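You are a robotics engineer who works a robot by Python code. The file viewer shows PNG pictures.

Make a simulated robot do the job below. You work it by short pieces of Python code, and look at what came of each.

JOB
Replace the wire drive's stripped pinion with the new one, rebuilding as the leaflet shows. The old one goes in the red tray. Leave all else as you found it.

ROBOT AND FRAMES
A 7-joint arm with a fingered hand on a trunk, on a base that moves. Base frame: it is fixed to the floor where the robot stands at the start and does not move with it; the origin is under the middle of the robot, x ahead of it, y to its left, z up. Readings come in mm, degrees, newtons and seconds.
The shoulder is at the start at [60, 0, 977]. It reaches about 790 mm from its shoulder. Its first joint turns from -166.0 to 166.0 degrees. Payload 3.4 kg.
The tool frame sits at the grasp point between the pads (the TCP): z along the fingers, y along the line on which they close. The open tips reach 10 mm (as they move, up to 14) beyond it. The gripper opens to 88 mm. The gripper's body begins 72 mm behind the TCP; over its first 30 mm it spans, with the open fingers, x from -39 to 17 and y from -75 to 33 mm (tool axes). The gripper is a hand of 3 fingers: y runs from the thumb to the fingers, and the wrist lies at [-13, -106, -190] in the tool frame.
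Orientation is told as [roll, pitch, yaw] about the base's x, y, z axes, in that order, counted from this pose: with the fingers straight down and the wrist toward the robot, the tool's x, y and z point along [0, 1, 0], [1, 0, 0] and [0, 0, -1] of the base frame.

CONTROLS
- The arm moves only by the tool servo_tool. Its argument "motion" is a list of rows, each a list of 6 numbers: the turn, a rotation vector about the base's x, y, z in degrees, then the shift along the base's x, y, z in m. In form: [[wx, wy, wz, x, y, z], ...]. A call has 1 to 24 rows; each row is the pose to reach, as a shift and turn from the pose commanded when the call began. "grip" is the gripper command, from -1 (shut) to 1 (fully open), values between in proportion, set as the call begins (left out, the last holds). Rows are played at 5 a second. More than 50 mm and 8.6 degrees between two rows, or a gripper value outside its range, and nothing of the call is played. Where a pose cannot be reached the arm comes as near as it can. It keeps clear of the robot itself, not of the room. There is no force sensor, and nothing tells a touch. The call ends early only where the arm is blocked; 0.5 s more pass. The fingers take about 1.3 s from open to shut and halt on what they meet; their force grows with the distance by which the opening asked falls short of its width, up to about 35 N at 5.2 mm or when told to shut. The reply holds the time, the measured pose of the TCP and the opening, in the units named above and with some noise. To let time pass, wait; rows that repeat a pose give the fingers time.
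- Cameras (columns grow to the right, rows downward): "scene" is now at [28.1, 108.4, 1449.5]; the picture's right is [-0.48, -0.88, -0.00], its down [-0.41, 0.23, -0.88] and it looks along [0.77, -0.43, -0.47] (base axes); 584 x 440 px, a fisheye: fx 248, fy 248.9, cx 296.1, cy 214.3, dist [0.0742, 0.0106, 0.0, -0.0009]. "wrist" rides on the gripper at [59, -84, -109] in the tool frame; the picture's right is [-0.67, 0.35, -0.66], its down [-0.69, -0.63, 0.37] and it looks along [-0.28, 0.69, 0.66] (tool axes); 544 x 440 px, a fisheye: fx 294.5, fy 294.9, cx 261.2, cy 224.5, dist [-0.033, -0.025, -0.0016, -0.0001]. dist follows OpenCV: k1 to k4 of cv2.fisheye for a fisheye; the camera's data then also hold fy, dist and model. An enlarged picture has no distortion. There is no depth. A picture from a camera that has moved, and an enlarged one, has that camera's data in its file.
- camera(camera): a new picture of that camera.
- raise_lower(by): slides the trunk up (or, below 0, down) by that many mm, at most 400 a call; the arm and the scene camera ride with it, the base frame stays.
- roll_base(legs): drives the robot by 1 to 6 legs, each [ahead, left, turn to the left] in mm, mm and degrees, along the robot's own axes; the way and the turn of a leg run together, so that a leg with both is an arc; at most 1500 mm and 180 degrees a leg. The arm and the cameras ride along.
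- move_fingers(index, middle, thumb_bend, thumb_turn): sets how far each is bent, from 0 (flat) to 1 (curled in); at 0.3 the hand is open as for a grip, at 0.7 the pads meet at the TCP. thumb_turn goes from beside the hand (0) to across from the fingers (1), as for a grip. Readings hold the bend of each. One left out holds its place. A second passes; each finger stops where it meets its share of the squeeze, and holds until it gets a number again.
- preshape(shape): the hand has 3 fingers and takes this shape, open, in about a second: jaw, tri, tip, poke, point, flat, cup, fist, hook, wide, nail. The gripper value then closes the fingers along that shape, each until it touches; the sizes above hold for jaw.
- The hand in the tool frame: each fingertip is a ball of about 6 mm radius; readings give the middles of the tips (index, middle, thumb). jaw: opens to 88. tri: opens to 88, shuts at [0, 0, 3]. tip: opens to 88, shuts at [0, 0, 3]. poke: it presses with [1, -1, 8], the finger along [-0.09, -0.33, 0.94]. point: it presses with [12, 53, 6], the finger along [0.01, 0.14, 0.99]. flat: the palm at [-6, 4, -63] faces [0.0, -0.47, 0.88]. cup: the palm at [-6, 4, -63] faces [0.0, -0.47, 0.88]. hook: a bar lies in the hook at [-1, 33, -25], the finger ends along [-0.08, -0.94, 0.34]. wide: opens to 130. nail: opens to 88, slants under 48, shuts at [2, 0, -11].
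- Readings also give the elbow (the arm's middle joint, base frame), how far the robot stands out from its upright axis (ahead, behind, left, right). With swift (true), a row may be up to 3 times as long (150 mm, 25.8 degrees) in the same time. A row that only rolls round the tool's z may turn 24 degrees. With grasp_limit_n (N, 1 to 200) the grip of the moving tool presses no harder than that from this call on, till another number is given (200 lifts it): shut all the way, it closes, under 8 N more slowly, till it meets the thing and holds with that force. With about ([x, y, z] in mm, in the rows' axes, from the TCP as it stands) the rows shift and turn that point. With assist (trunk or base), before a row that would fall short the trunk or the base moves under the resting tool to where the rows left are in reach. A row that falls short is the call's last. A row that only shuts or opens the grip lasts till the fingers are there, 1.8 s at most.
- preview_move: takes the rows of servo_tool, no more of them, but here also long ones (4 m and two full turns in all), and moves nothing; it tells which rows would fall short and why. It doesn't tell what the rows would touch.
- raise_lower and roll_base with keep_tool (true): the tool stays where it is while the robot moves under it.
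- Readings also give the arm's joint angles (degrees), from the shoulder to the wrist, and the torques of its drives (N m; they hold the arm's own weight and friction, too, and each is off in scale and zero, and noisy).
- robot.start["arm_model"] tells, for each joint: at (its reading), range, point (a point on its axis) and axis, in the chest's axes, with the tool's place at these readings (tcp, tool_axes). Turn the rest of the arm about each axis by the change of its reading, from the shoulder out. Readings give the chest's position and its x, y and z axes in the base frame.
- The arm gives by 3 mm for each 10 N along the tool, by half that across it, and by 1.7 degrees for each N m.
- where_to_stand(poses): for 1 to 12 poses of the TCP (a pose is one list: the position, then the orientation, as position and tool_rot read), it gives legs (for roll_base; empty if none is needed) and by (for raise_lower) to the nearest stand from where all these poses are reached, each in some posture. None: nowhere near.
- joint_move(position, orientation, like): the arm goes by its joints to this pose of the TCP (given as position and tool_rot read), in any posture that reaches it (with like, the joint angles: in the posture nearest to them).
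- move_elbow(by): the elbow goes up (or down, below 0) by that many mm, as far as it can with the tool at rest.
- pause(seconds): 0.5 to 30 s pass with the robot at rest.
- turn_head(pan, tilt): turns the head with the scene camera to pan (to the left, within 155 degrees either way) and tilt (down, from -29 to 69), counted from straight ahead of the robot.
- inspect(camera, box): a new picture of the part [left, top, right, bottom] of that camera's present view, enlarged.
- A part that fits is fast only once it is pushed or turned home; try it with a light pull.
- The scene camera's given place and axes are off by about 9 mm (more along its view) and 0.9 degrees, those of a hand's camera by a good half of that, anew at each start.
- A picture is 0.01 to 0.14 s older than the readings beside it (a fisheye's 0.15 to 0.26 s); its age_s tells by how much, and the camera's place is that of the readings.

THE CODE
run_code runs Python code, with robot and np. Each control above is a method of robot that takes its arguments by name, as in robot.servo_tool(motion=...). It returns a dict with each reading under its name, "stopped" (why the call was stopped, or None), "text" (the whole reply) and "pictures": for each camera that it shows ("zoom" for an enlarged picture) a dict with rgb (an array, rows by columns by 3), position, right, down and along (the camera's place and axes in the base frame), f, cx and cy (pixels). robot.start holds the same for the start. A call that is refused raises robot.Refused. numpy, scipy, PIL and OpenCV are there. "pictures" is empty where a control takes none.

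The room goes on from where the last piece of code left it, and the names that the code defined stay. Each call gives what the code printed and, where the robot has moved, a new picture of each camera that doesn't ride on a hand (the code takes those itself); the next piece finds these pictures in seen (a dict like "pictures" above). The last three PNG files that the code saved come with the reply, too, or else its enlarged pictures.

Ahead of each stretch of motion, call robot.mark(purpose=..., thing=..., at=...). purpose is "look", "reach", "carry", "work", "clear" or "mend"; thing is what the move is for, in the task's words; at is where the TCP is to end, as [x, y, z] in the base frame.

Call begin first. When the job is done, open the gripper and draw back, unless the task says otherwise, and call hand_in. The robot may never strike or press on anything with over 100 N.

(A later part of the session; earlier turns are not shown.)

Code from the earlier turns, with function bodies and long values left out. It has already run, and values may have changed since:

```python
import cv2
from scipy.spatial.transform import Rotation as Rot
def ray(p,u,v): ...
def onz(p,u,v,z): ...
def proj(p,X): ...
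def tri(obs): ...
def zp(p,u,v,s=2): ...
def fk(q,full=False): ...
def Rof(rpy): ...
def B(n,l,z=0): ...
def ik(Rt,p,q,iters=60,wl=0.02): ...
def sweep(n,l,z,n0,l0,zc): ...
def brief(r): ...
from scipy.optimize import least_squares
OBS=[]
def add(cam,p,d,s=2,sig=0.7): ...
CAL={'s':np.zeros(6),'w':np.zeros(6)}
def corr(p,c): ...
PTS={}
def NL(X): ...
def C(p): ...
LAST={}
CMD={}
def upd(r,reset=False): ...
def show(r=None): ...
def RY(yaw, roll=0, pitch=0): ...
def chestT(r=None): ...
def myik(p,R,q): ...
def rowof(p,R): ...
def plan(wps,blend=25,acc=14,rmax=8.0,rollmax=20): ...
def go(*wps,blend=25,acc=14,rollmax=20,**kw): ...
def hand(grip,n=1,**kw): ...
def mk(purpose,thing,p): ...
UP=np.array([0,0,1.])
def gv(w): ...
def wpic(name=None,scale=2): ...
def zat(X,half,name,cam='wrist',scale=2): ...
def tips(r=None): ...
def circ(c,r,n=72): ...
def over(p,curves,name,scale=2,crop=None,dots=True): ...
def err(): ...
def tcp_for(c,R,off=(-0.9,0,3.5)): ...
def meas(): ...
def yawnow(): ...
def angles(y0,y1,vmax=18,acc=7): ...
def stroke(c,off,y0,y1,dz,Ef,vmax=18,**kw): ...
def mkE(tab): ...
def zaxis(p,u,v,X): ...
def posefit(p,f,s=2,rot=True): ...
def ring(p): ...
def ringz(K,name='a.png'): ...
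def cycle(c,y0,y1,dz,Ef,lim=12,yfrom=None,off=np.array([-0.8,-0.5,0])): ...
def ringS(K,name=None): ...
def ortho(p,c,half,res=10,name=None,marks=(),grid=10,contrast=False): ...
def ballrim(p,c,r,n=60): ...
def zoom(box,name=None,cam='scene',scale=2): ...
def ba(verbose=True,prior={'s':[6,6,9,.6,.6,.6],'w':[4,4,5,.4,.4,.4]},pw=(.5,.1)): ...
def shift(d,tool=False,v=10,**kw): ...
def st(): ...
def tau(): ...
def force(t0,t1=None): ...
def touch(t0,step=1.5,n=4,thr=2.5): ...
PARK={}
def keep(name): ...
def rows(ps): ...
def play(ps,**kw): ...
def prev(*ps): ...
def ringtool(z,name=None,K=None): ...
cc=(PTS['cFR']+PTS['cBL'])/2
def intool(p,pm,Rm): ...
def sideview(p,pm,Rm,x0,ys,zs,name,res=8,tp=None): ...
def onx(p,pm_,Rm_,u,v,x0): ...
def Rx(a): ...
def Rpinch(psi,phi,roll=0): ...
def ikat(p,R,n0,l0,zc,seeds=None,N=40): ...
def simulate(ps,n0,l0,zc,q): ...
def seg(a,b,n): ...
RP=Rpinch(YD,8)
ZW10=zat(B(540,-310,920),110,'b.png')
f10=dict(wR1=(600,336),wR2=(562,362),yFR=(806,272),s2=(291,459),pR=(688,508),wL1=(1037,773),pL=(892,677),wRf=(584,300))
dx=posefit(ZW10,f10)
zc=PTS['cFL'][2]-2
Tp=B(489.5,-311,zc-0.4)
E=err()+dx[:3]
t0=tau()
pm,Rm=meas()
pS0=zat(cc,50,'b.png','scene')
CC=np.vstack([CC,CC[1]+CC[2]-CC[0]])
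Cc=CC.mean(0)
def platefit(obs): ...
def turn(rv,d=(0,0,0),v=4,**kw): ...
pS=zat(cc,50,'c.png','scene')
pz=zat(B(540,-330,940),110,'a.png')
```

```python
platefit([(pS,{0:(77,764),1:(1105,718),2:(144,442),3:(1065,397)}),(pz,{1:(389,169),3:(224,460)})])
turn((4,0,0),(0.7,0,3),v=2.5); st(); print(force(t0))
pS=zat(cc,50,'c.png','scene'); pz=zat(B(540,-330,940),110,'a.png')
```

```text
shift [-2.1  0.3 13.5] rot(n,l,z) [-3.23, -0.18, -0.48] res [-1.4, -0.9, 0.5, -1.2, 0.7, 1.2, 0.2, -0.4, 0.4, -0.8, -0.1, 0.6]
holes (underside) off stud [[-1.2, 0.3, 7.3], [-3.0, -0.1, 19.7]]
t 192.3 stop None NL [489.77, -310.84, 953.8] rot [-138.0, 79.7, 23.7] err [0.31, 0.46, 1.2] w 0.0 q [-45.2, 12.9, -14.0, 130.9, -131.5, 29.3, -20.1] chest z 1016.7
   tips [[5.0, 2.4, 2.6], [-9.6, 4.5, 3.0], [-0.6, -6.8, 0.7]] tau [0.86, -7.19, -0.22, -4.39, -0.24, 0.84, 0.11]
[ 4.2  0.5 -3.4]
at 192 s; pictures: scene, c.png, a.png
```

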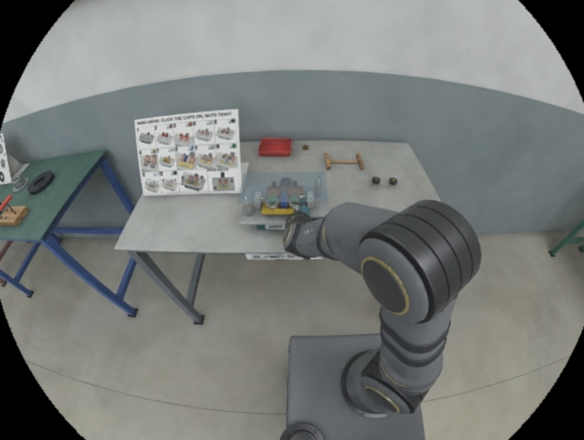

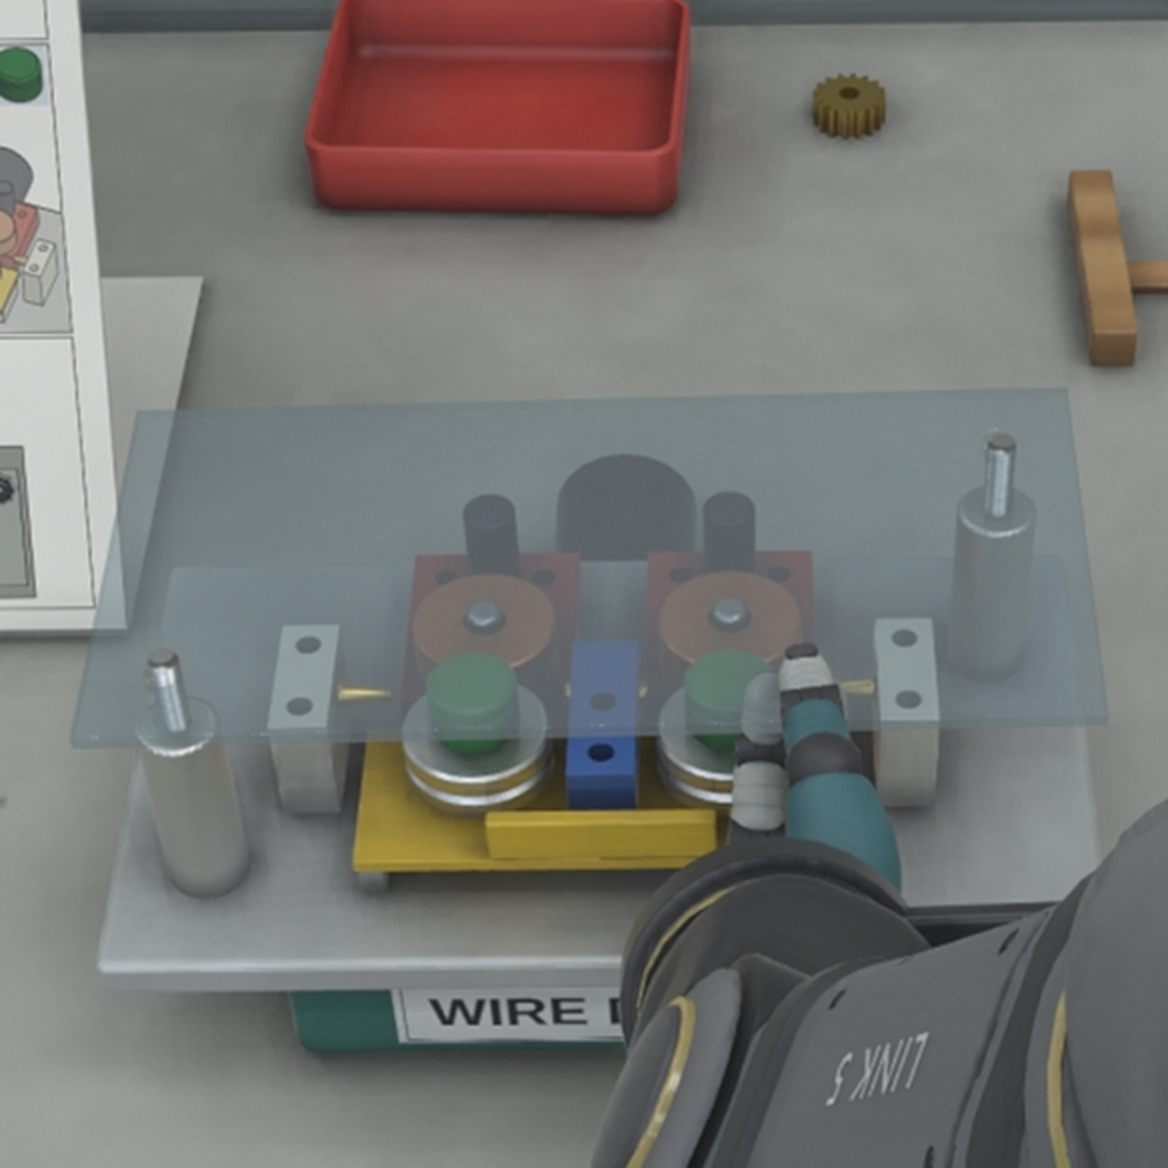

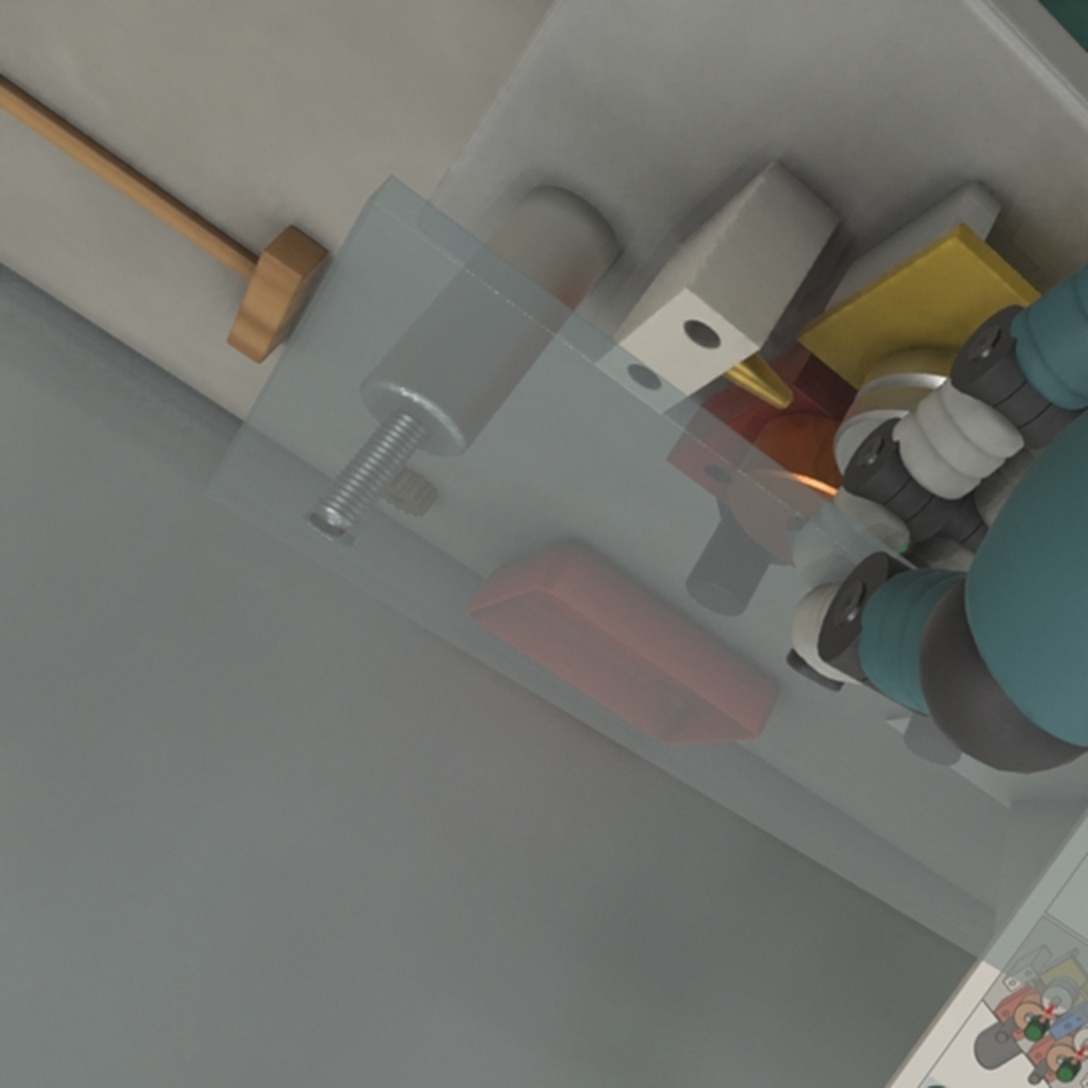

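```python
platefit([(pS,{0:(71,737),1:(1108,716),2:(137,411),3:(1068,388)}),(pz,{1:(369,198),3:(205,493)})])
turn((1.0,0,0),(0,0,24),v=5); st(); print(force(t0))
pS=zat(cc,50,'c.png','scene'); pz=zat(B(540,-330,960),110,'a.png')
```

```text
shift [-1.5  0.3 18.7] rot(n,l,z) [-1.15, -1.18, -0.35] res [-0.4, -0.2, -0.5, -0.8, 1.4, -0.0, -1.3, 1.4, -0.2, -0.6, -0.1, 1.1]
holes (underside) off stud [[-0.7, 0.4, 15.7], [-2.1, -0.0, 21.7]]
t 194.1 stop None NL [489.8, -310.3, 976.8] rot [-134.6, 78.6, 27.3] err [0.35, 1.0, 0.2] w 0.0 q [-45.5, 8.9, -14.6, 130.6, -127.4, 26.8, -25.2] chest z 1016.7
   tips [[4.8, 2.6, 2.1], [-9.8, 5.1, 4.2], [-0.6, -6.8, 0.7]] tau [0.81, -6.72, -0.54, -5.23, -0.26, 0.82, 0.09]
[ 0.5 -0.1 -2.2]
at 194 s; pictures: scene, c.png, a.png
```

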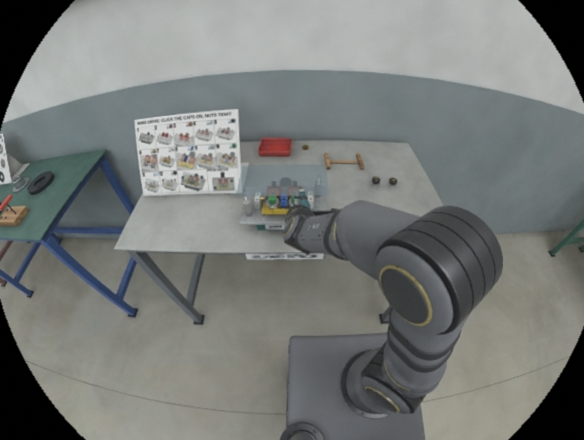

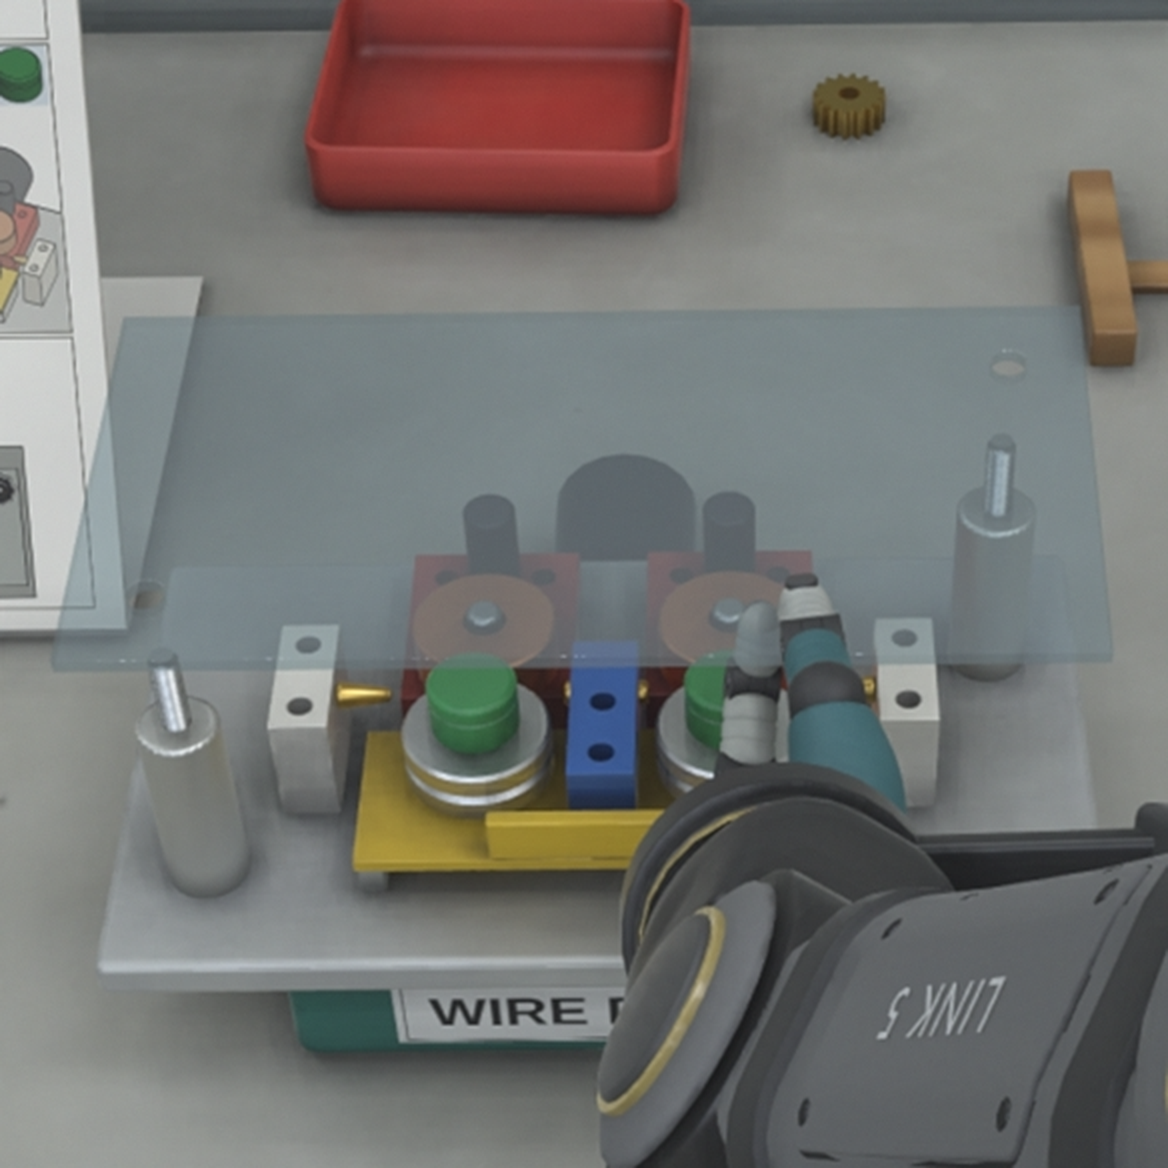

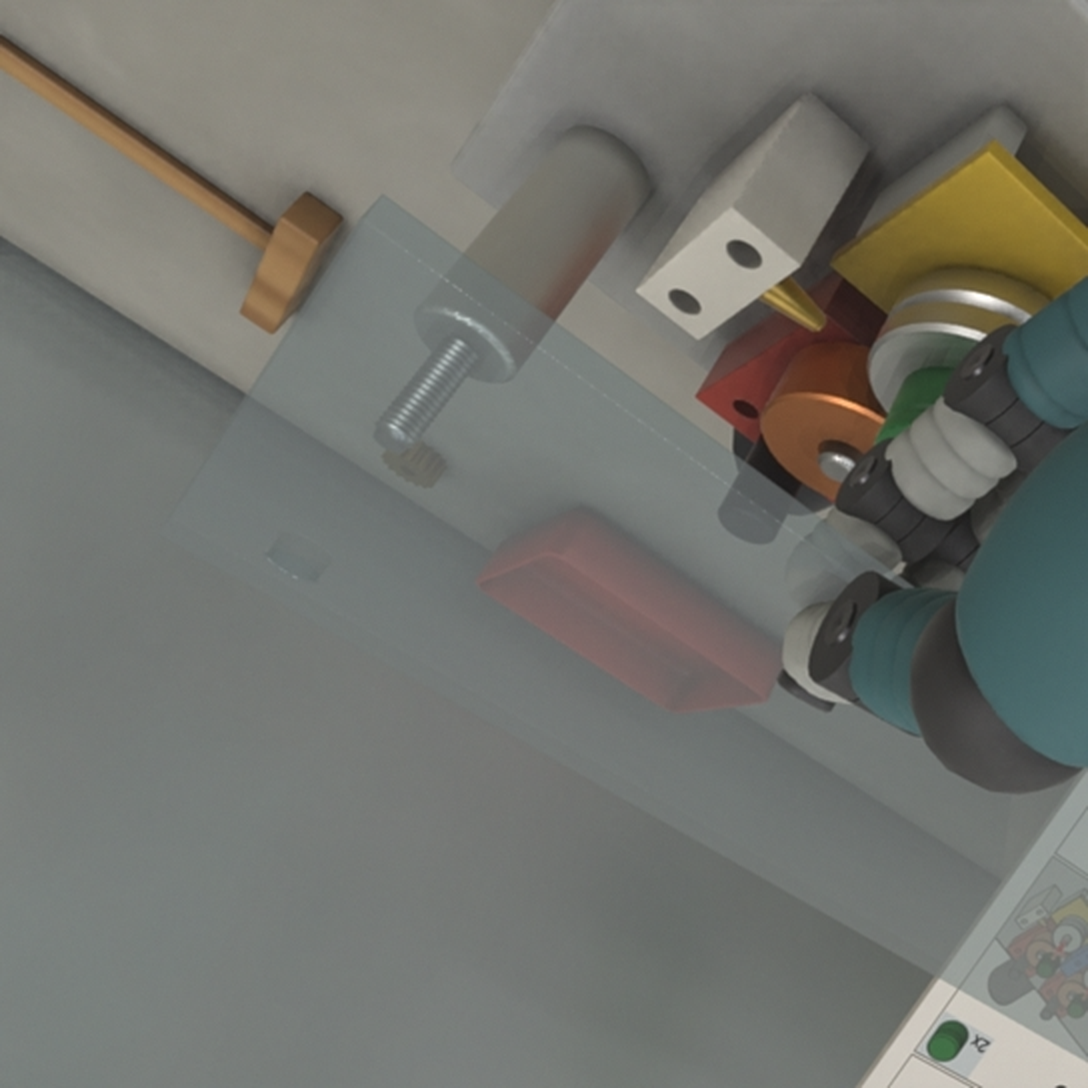

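```python
xfit,_=platefit([(pS,{0:(53,659),1:(1113,651),2:(125,318),3:(1080,306)}),(pz,{1:(361,216),3:(165,524)})])
COVHOLD=(meas(),CMD['p'].copy(),CMD['R'].copy(),xfit)
pE=zat(B(402,10,818),40,'a.png','scene')
g=cv2.GaussianBlur(pE['rgb'].astype(float).mean(2),(0,0),1.2)
zt=818.3
for u in (60,200,350,500):
    v0=int(proj(C(pE),B(402,10,818))[0][1]); col=g[v0-40:v0+40,u-4:u+5].mean(1); v=v0-40+np.argmin(np.diff(col))+.5
    print(u,v,NL(onz(C(pE),u,v,zt)))
```

```text
shift [ 1.8 -0.  42.8] rot(n,l,z) [-0.64, -3.68, -1.02] res [1.4, -1.5, -0.6, -0.7, 1.7, 0.6, -2.8, 3.5, -0.2, -0.9, -0.4, 2.7]
holes (underside) off stud [[4.0, 0.6, 39.0], [-0.0, -0.8, 46.6]]
60 296.5 [391.2 130.4 818.3]
200 295.5 [391.7  62.6 818.3]
350 293.5 [392.7  -9.8 818.3]
500 285.5 [397.2 -81.5 818.3]
at 194 s; pictures: a.png
```

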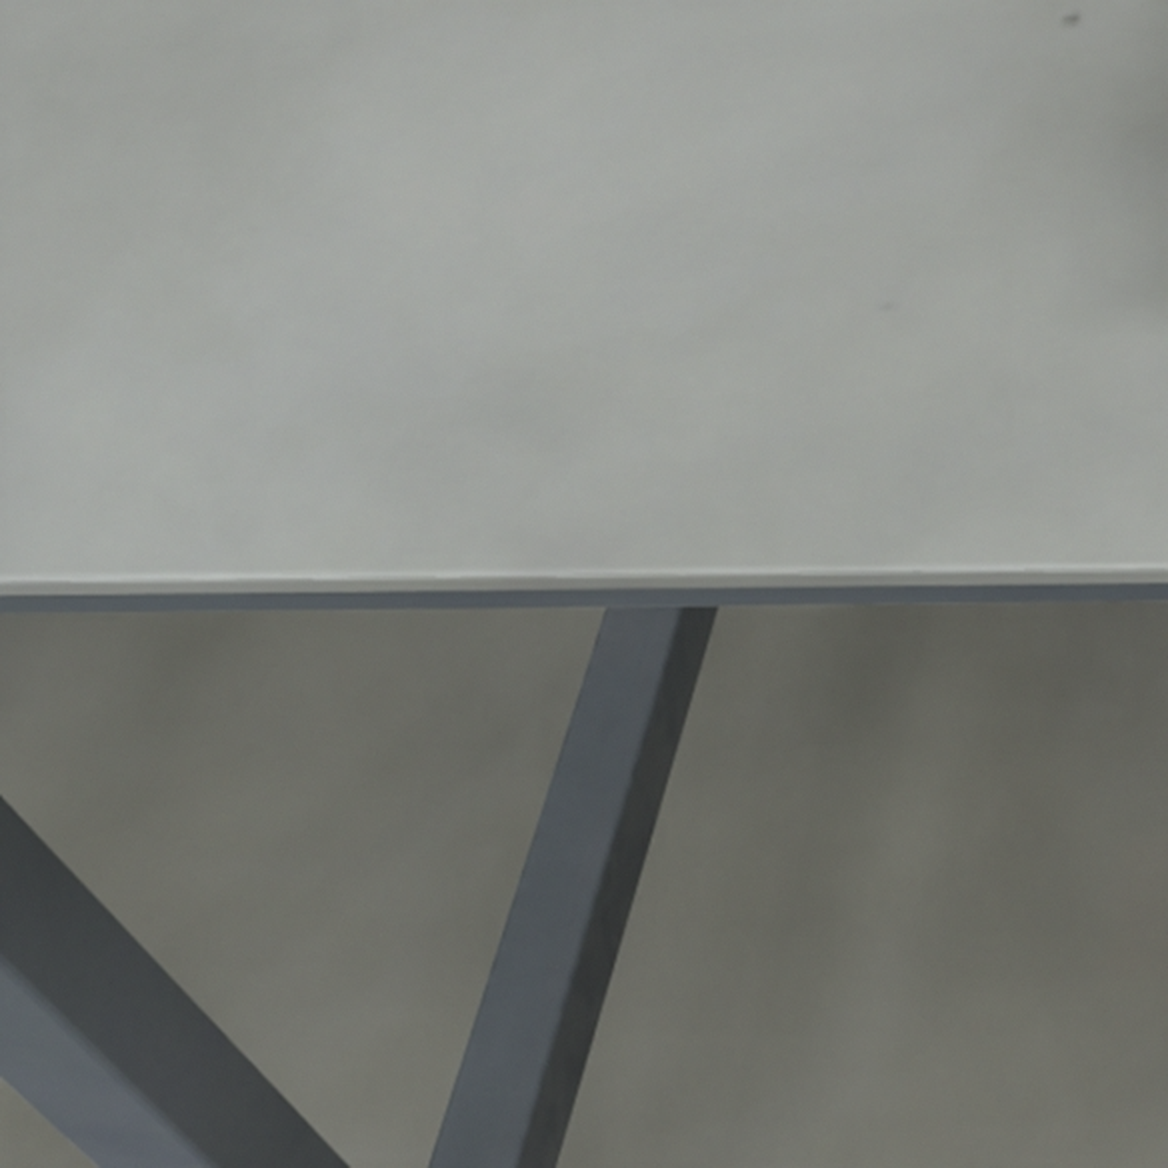

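```python
Rk=Rot.from_rotvec(np.radians(B(0.4,3.2,0))).as_matrix()@CMD['R']
Pk=B(380,-18,820.5); mk('carry','cover',Pk)
prev((B(420,-250,988),Rk),(Pk+UP*160,Rk),(Pk,Rk))
go((B(425,-285,988),CMD['R'],22),(Pk+UP*160,Rk,30),(Pk+UP*40,Rk,28),(Pk+UP*8,Rk,10),blend=45,acc=8); st()
pS=zat(Pk+B(50,50),50,'c.png','scene'); pz=zat(Pk+B(30,-30),110,'a.png')
```

```text
every row is in reach
t 198.9 stop None NL [379.65, -18.32, 829.4] rot [-119.9, 80.1, 41.6] err [-0.35, -0.32, 0.9] w 0.0 q [-71.1, 57.7, 0.7, 80.0, -83.7, 51.7, -41.4] chest z 1017.7
   tips [[3.7, 2.9, 2.7], [-9.8, 3.1, 2.4], [-0.1, -6.9, 1.5]] tau [0.12, -11.88, -0.67, -4.38, -0.68, 0.56, 0.1]
at 199 s; pictures: scene, c.png, a.png
```

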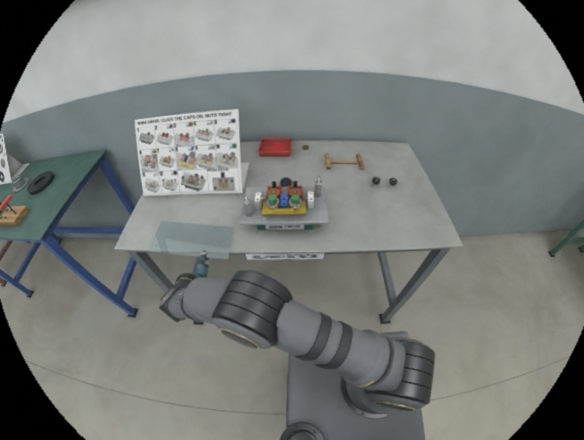

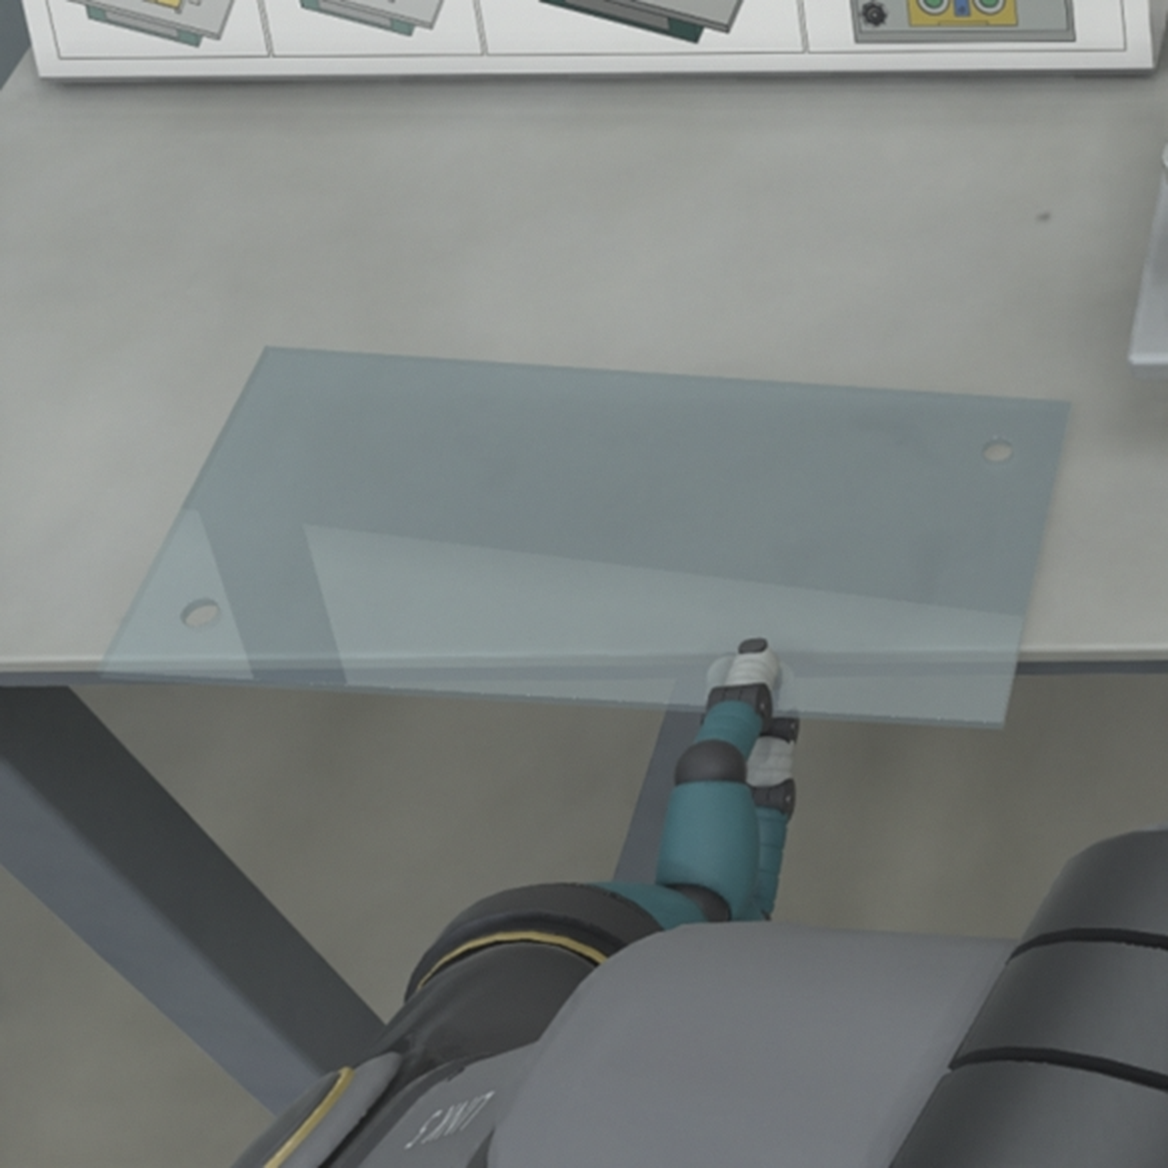

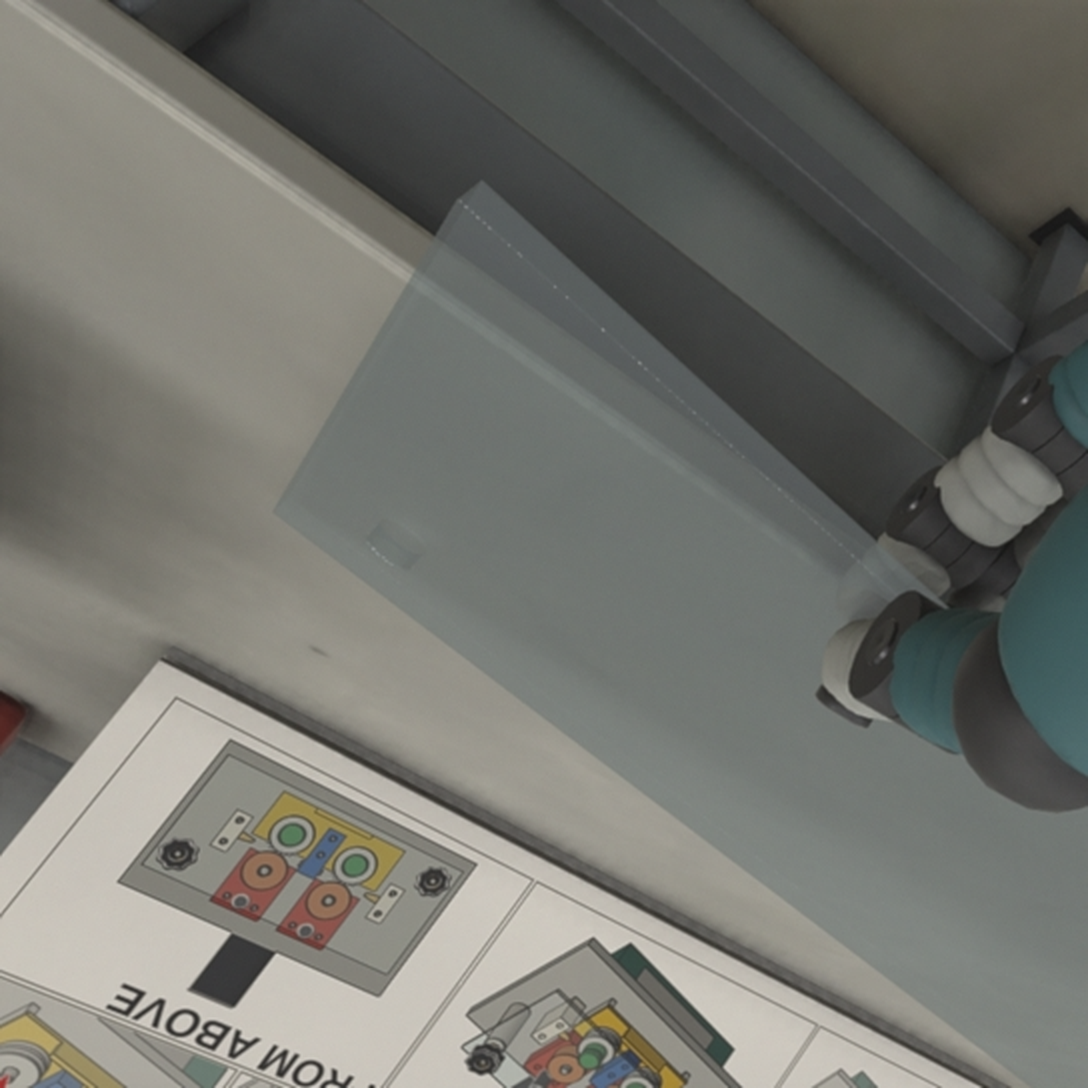

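```python
import inspect as _i
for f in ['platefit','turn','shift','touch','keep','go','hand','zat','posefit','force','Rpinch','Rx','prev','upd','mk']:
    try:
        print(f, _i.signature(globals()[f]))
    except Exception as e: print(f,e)
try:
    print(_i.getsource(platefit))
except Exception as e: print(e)
r=platefit([(pS,{0:(100,675),1:(1004,722),2:(267,347),3:(1071,402)}),(pz,{1:(460,200),3:(276,513)})])
print(r)
st()
print(CC)
```

```text
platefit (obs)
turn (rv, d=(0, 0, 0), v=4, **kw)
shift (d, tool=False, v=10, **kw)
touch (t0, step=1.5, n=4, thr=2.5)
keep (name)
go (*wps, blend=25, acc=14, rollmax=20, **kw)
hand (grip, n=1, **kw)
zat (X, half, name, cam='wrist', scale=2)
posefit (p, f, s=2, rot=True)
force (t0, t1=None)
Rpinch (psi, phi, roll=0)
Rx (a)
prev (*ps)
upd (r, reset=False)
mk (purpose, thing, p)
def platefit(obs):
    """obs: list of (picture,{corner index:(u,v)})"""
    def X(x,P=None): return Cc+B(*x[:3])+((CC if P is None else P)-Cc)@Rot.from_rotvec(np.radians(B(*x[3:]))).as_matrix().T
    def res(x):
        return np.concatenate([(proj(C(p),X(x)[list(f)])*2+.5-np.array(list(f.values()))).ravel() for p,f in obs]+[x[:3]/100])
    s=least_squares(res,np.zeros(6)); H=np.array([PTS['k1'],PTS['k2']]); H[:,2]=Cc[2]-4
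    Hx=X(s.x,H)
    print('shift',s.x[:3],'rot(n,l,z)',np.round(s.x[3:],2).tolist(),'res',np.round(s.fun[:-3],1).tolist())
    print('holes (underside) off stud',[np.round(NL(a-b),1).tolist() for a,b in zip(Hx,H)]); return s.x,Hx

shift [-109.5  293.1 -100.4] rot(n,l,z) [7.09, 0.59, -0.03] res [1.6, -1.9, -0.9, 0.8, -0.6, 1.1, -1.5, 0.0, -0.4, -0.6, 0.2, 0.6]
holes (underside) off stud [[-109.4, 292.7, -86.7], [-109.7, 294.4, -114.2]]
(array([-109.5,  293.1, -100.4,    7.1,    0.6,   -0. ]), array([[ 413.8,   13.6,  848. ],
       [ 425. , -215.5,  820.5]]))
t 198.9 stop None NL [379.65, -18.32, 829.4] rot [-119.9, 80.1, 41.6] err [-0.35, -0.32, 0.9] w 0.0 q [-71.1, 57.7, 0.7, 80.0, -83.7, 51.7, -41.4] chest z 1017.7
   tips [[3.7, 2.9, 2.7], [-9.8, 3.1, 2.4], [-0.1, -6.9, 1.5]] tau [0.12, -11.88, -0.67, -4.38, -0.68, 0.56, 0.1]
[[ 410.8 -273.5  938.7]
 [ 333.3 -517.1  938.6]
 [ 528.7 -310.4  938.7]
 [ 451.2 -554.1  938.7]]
at 199 s; pictures: none, as the robot has not moved
```

```python
mk('carry','clear cover',B(380,-18,820.5))
t0=tau()
turn((-7,0,0),d=(0,0,-7.5),v=3)
st(); print(force(t0))
Xc=B(428,35,822)
pS=zat(Xc,45,'s.png',cam='scene')
pz=wpic('w.png')
```

```text
t 200.0 stop None NL [379.31, -17.59, 821.7] rot [-161.0, 85.1, 0.7] err [-0.69, 0.41, 0.7] w 0.0 q [-70.5, 60.8, 2.0, 75.5, -80.0, 55.2, -51.0] chest z 1017.7
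   tips [[3.7, 2.9, 2.7], [-9.8, 3.1, 2.4], [-0.1, -6.9, 1.5]] tau [0.53, -12.11, -0.41, -4.8, -0.57, 0.69, 0.03]
[ 0.2  0.3 -0.5]
at 200 s; pictures: scene, s.png, w.png
```

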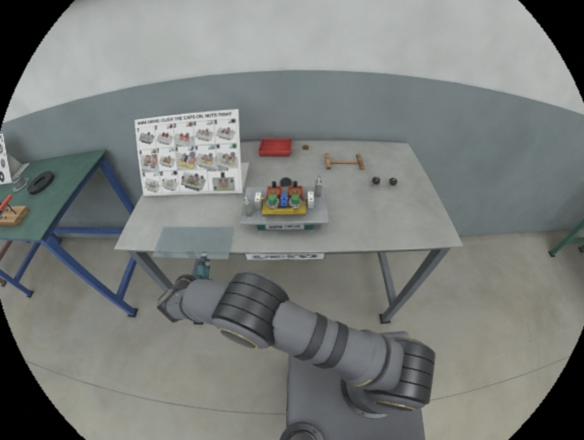

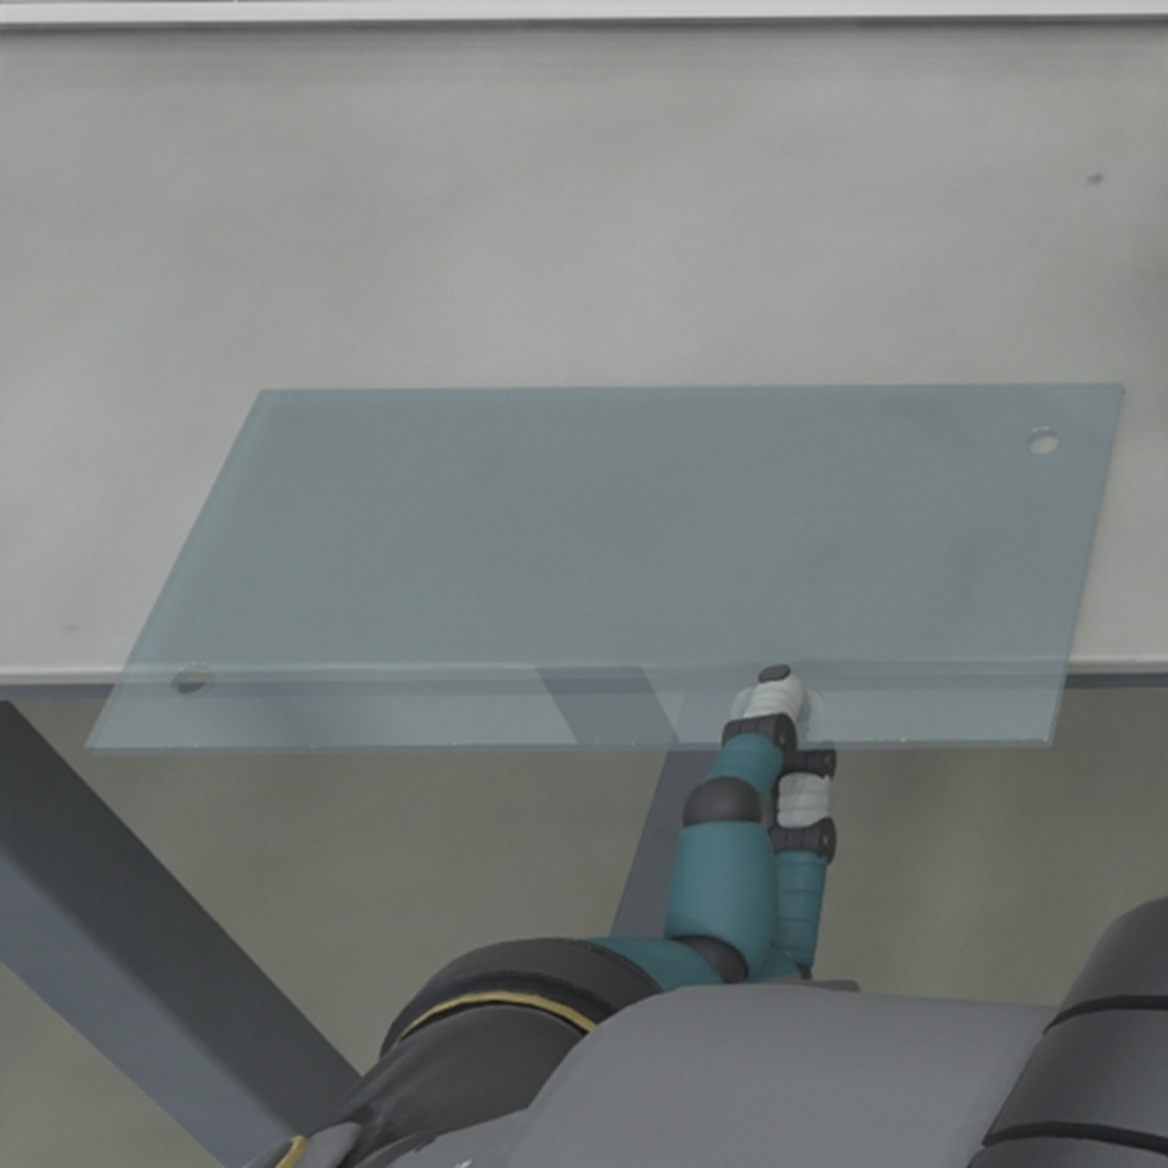

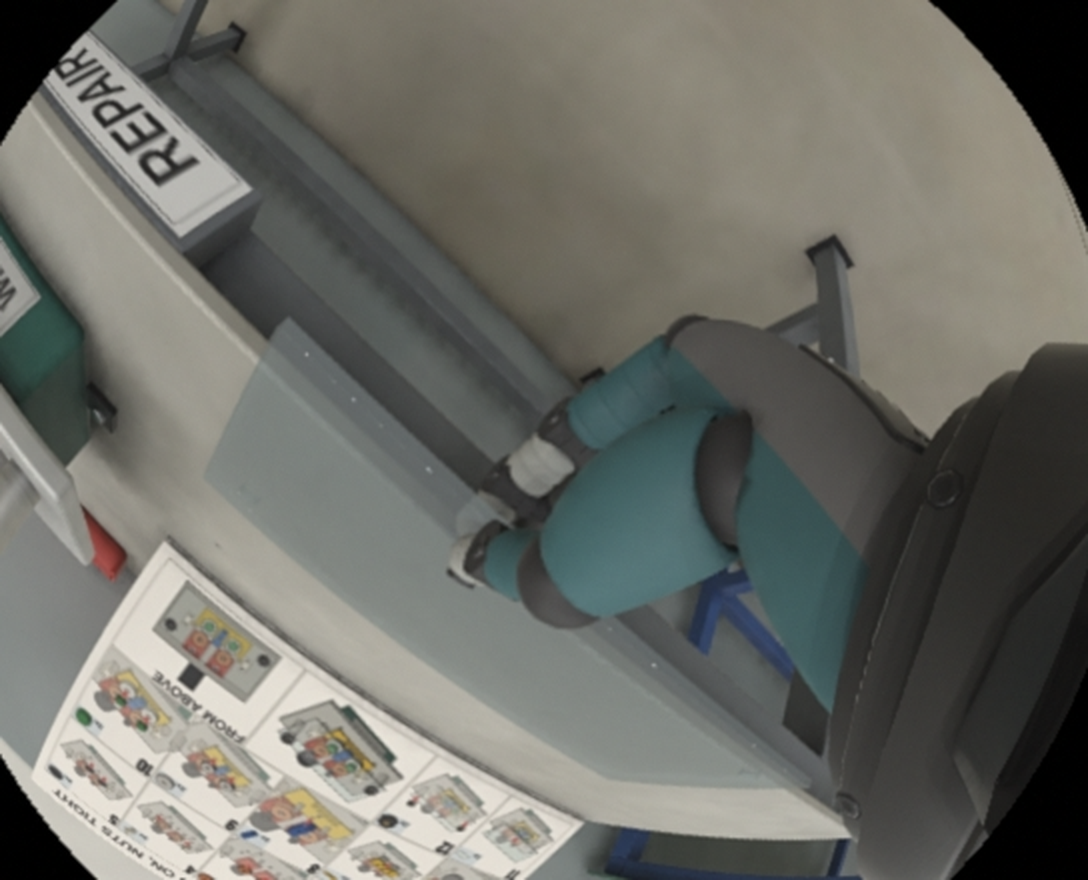

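```python
r=platefit([(pS,{0:(87,746),1:(1049,741),2:(260,391),3:(1121,384)}),(pz,{1:(272,336),3:(205,472)})])
r=platefit([(pS,{0:(87,746),1:(1049,741),2:(260,391),3:(1121,384)})])
p1=zat(B(366,-93,822),20,'a.png'); p2=zat(B(490,-93,822),20,'b.png')
```

```text
shift [-110.7  294.3 -112.7] rot(n,l,z) [0.37, 2.05, 0.21] res [-3.1, -0.8, -2.0, -5.1, 2.7, 1.5, 1.3, 0.8, 1.4, -5.7, -0.6, 5.0]
holes (underside) off stud [[-111.2, 294.1, -110.5], [-110.5, 294.5, -114.8]]
shift [-109.6  295.1 -114.7] rot(n,l,z) [0.84, 0.91, 0.34] res [-0.2, 1.2, -0.1, -1.0, 0.3, -1.2, 0.0, 1.0]
holes (underside) off stud [[-110.3, 294.9, -112.5], [-109.0, 295.4, -117.0]]
at 200 s; pictures: a.png, b.png
```

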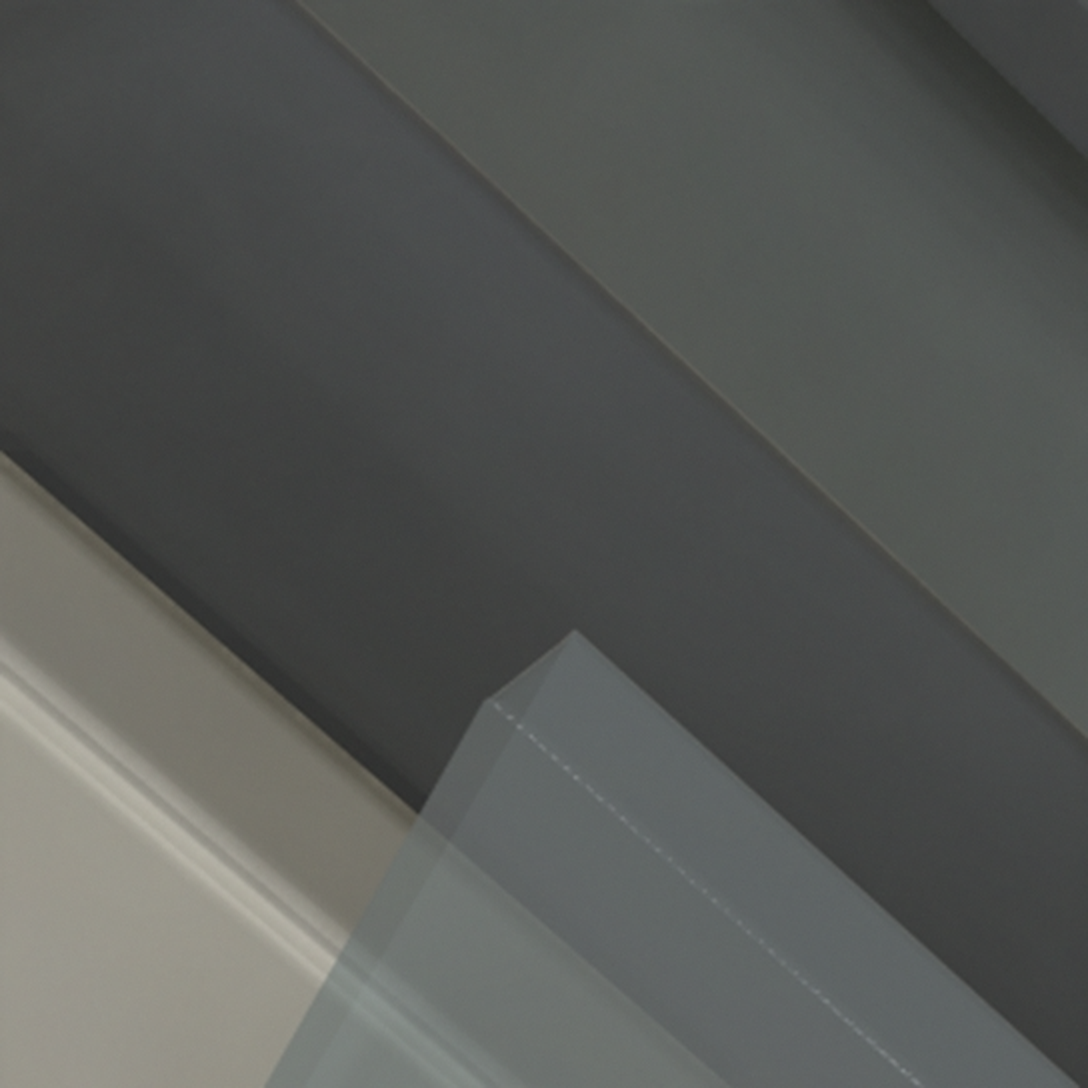

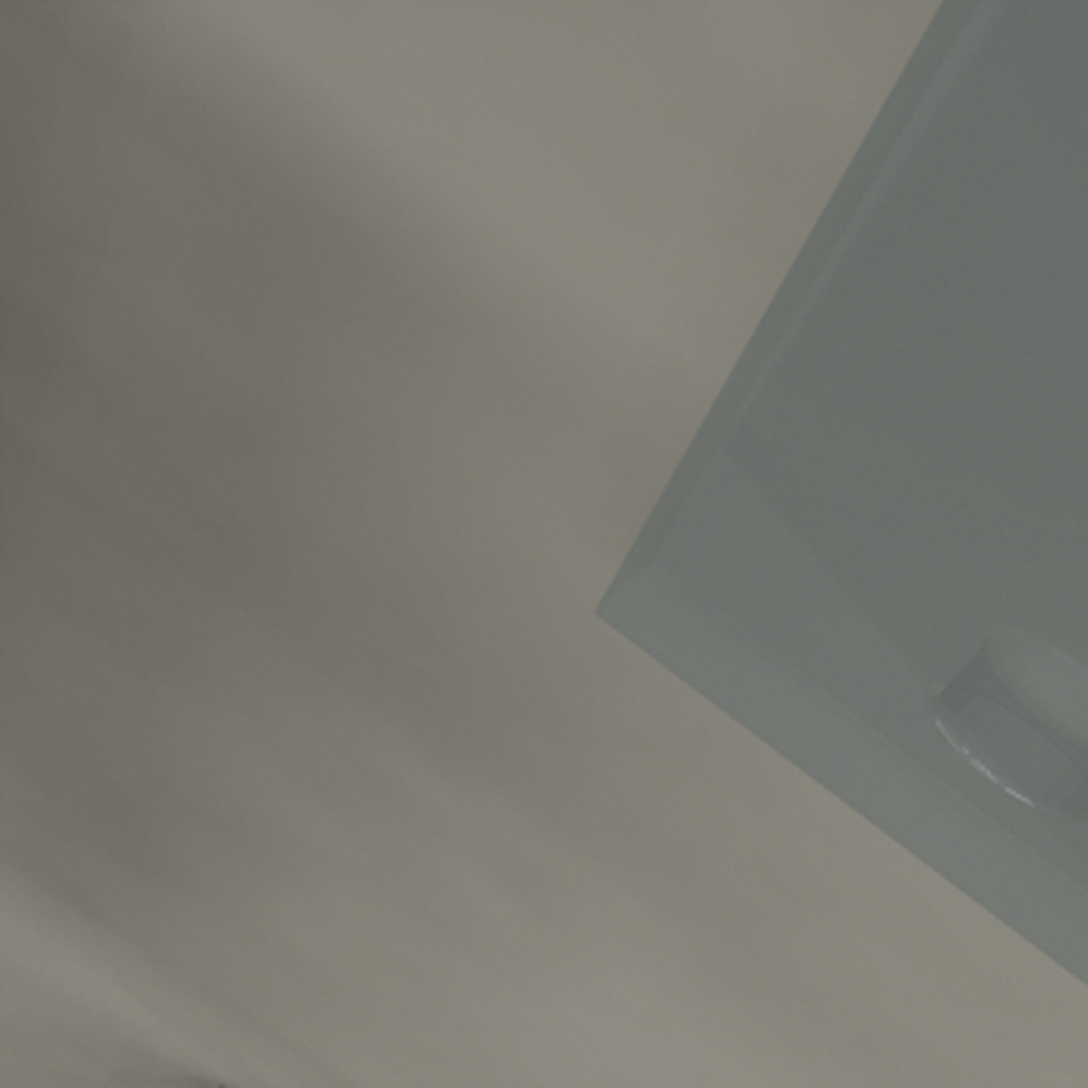

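```python
t0=tau()
shift((0,0,-1.8),v=2)
st(); print(force(t0))
keep('cover')
mk('clear','clear cover',B(335,-18,822))
hand(gv(22))
st()
pS=zat(Xc,45,'s.png',cam='scene')
pz=wpic('w.png')
print(PARK['cover'])
```

```text
t 200.5 stop None NL [379.91, -18.13, 821.6] rot [-161.2, 85.1, 0.6] err [-0.09, -0.13, 2.4] w 0.0 q [-70.5, 61.0, 2.0, 75.5, -80.1, 55.2, -50.9] chest z 1017.7
   tips [[3.7, 2.9, 2.7], [-9.8, 3.1, 2.4], [-0.1, -6.9, 1.5]] tau [0.64, -12.16, -0.82, -4.79, -0.72, 0.52, 0.1]
[-1.2 -0.7  0.5]
t 201.9 stop None NL [380.48, -17.62, 820.1] rot [-162.0, 85.0, -0.2] err [0.48, 0.38, 0.9] w 22.5 q [-70.6, 61.3, 2.0, 75.0, -80.0, 55.3, -51.1] chest z 1017.7
   tips [[4.5, 16.4, 3.6], [-9.4, 17.8, 2.9], [1.2, -17.7, 2.1]] tau [0.39, -11.8, -0.26, -4.15, -0.41, 0.41, 0.02]
{'p': array([ 355. , -136.5,  821.6]), 'Rm': array([[-0.3,  0.1,  0.9],
       [-0.9,  0. , -0.3],
       [-0. , -1. ,  0.1]]), 'cp': array([ 355.1, -136.4,  819.2]), 'R': array([[-0.3,  0.1,  0.9],
       [-1. , -0. , -0.3],
       [-0. , -1. ,  0.1]]), 'tips': [[3.7, 2.9, 2.7], [-9.8, 3.1, 2.4], [-0.1, -6.9, 1.5]], 'w': 0.0, 'q': [-70.5, 61.0, 2.0, 75.5, -80.1, 55.2, -50.9]}
at 202 s; pictures: scene, s.png, w.png
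```

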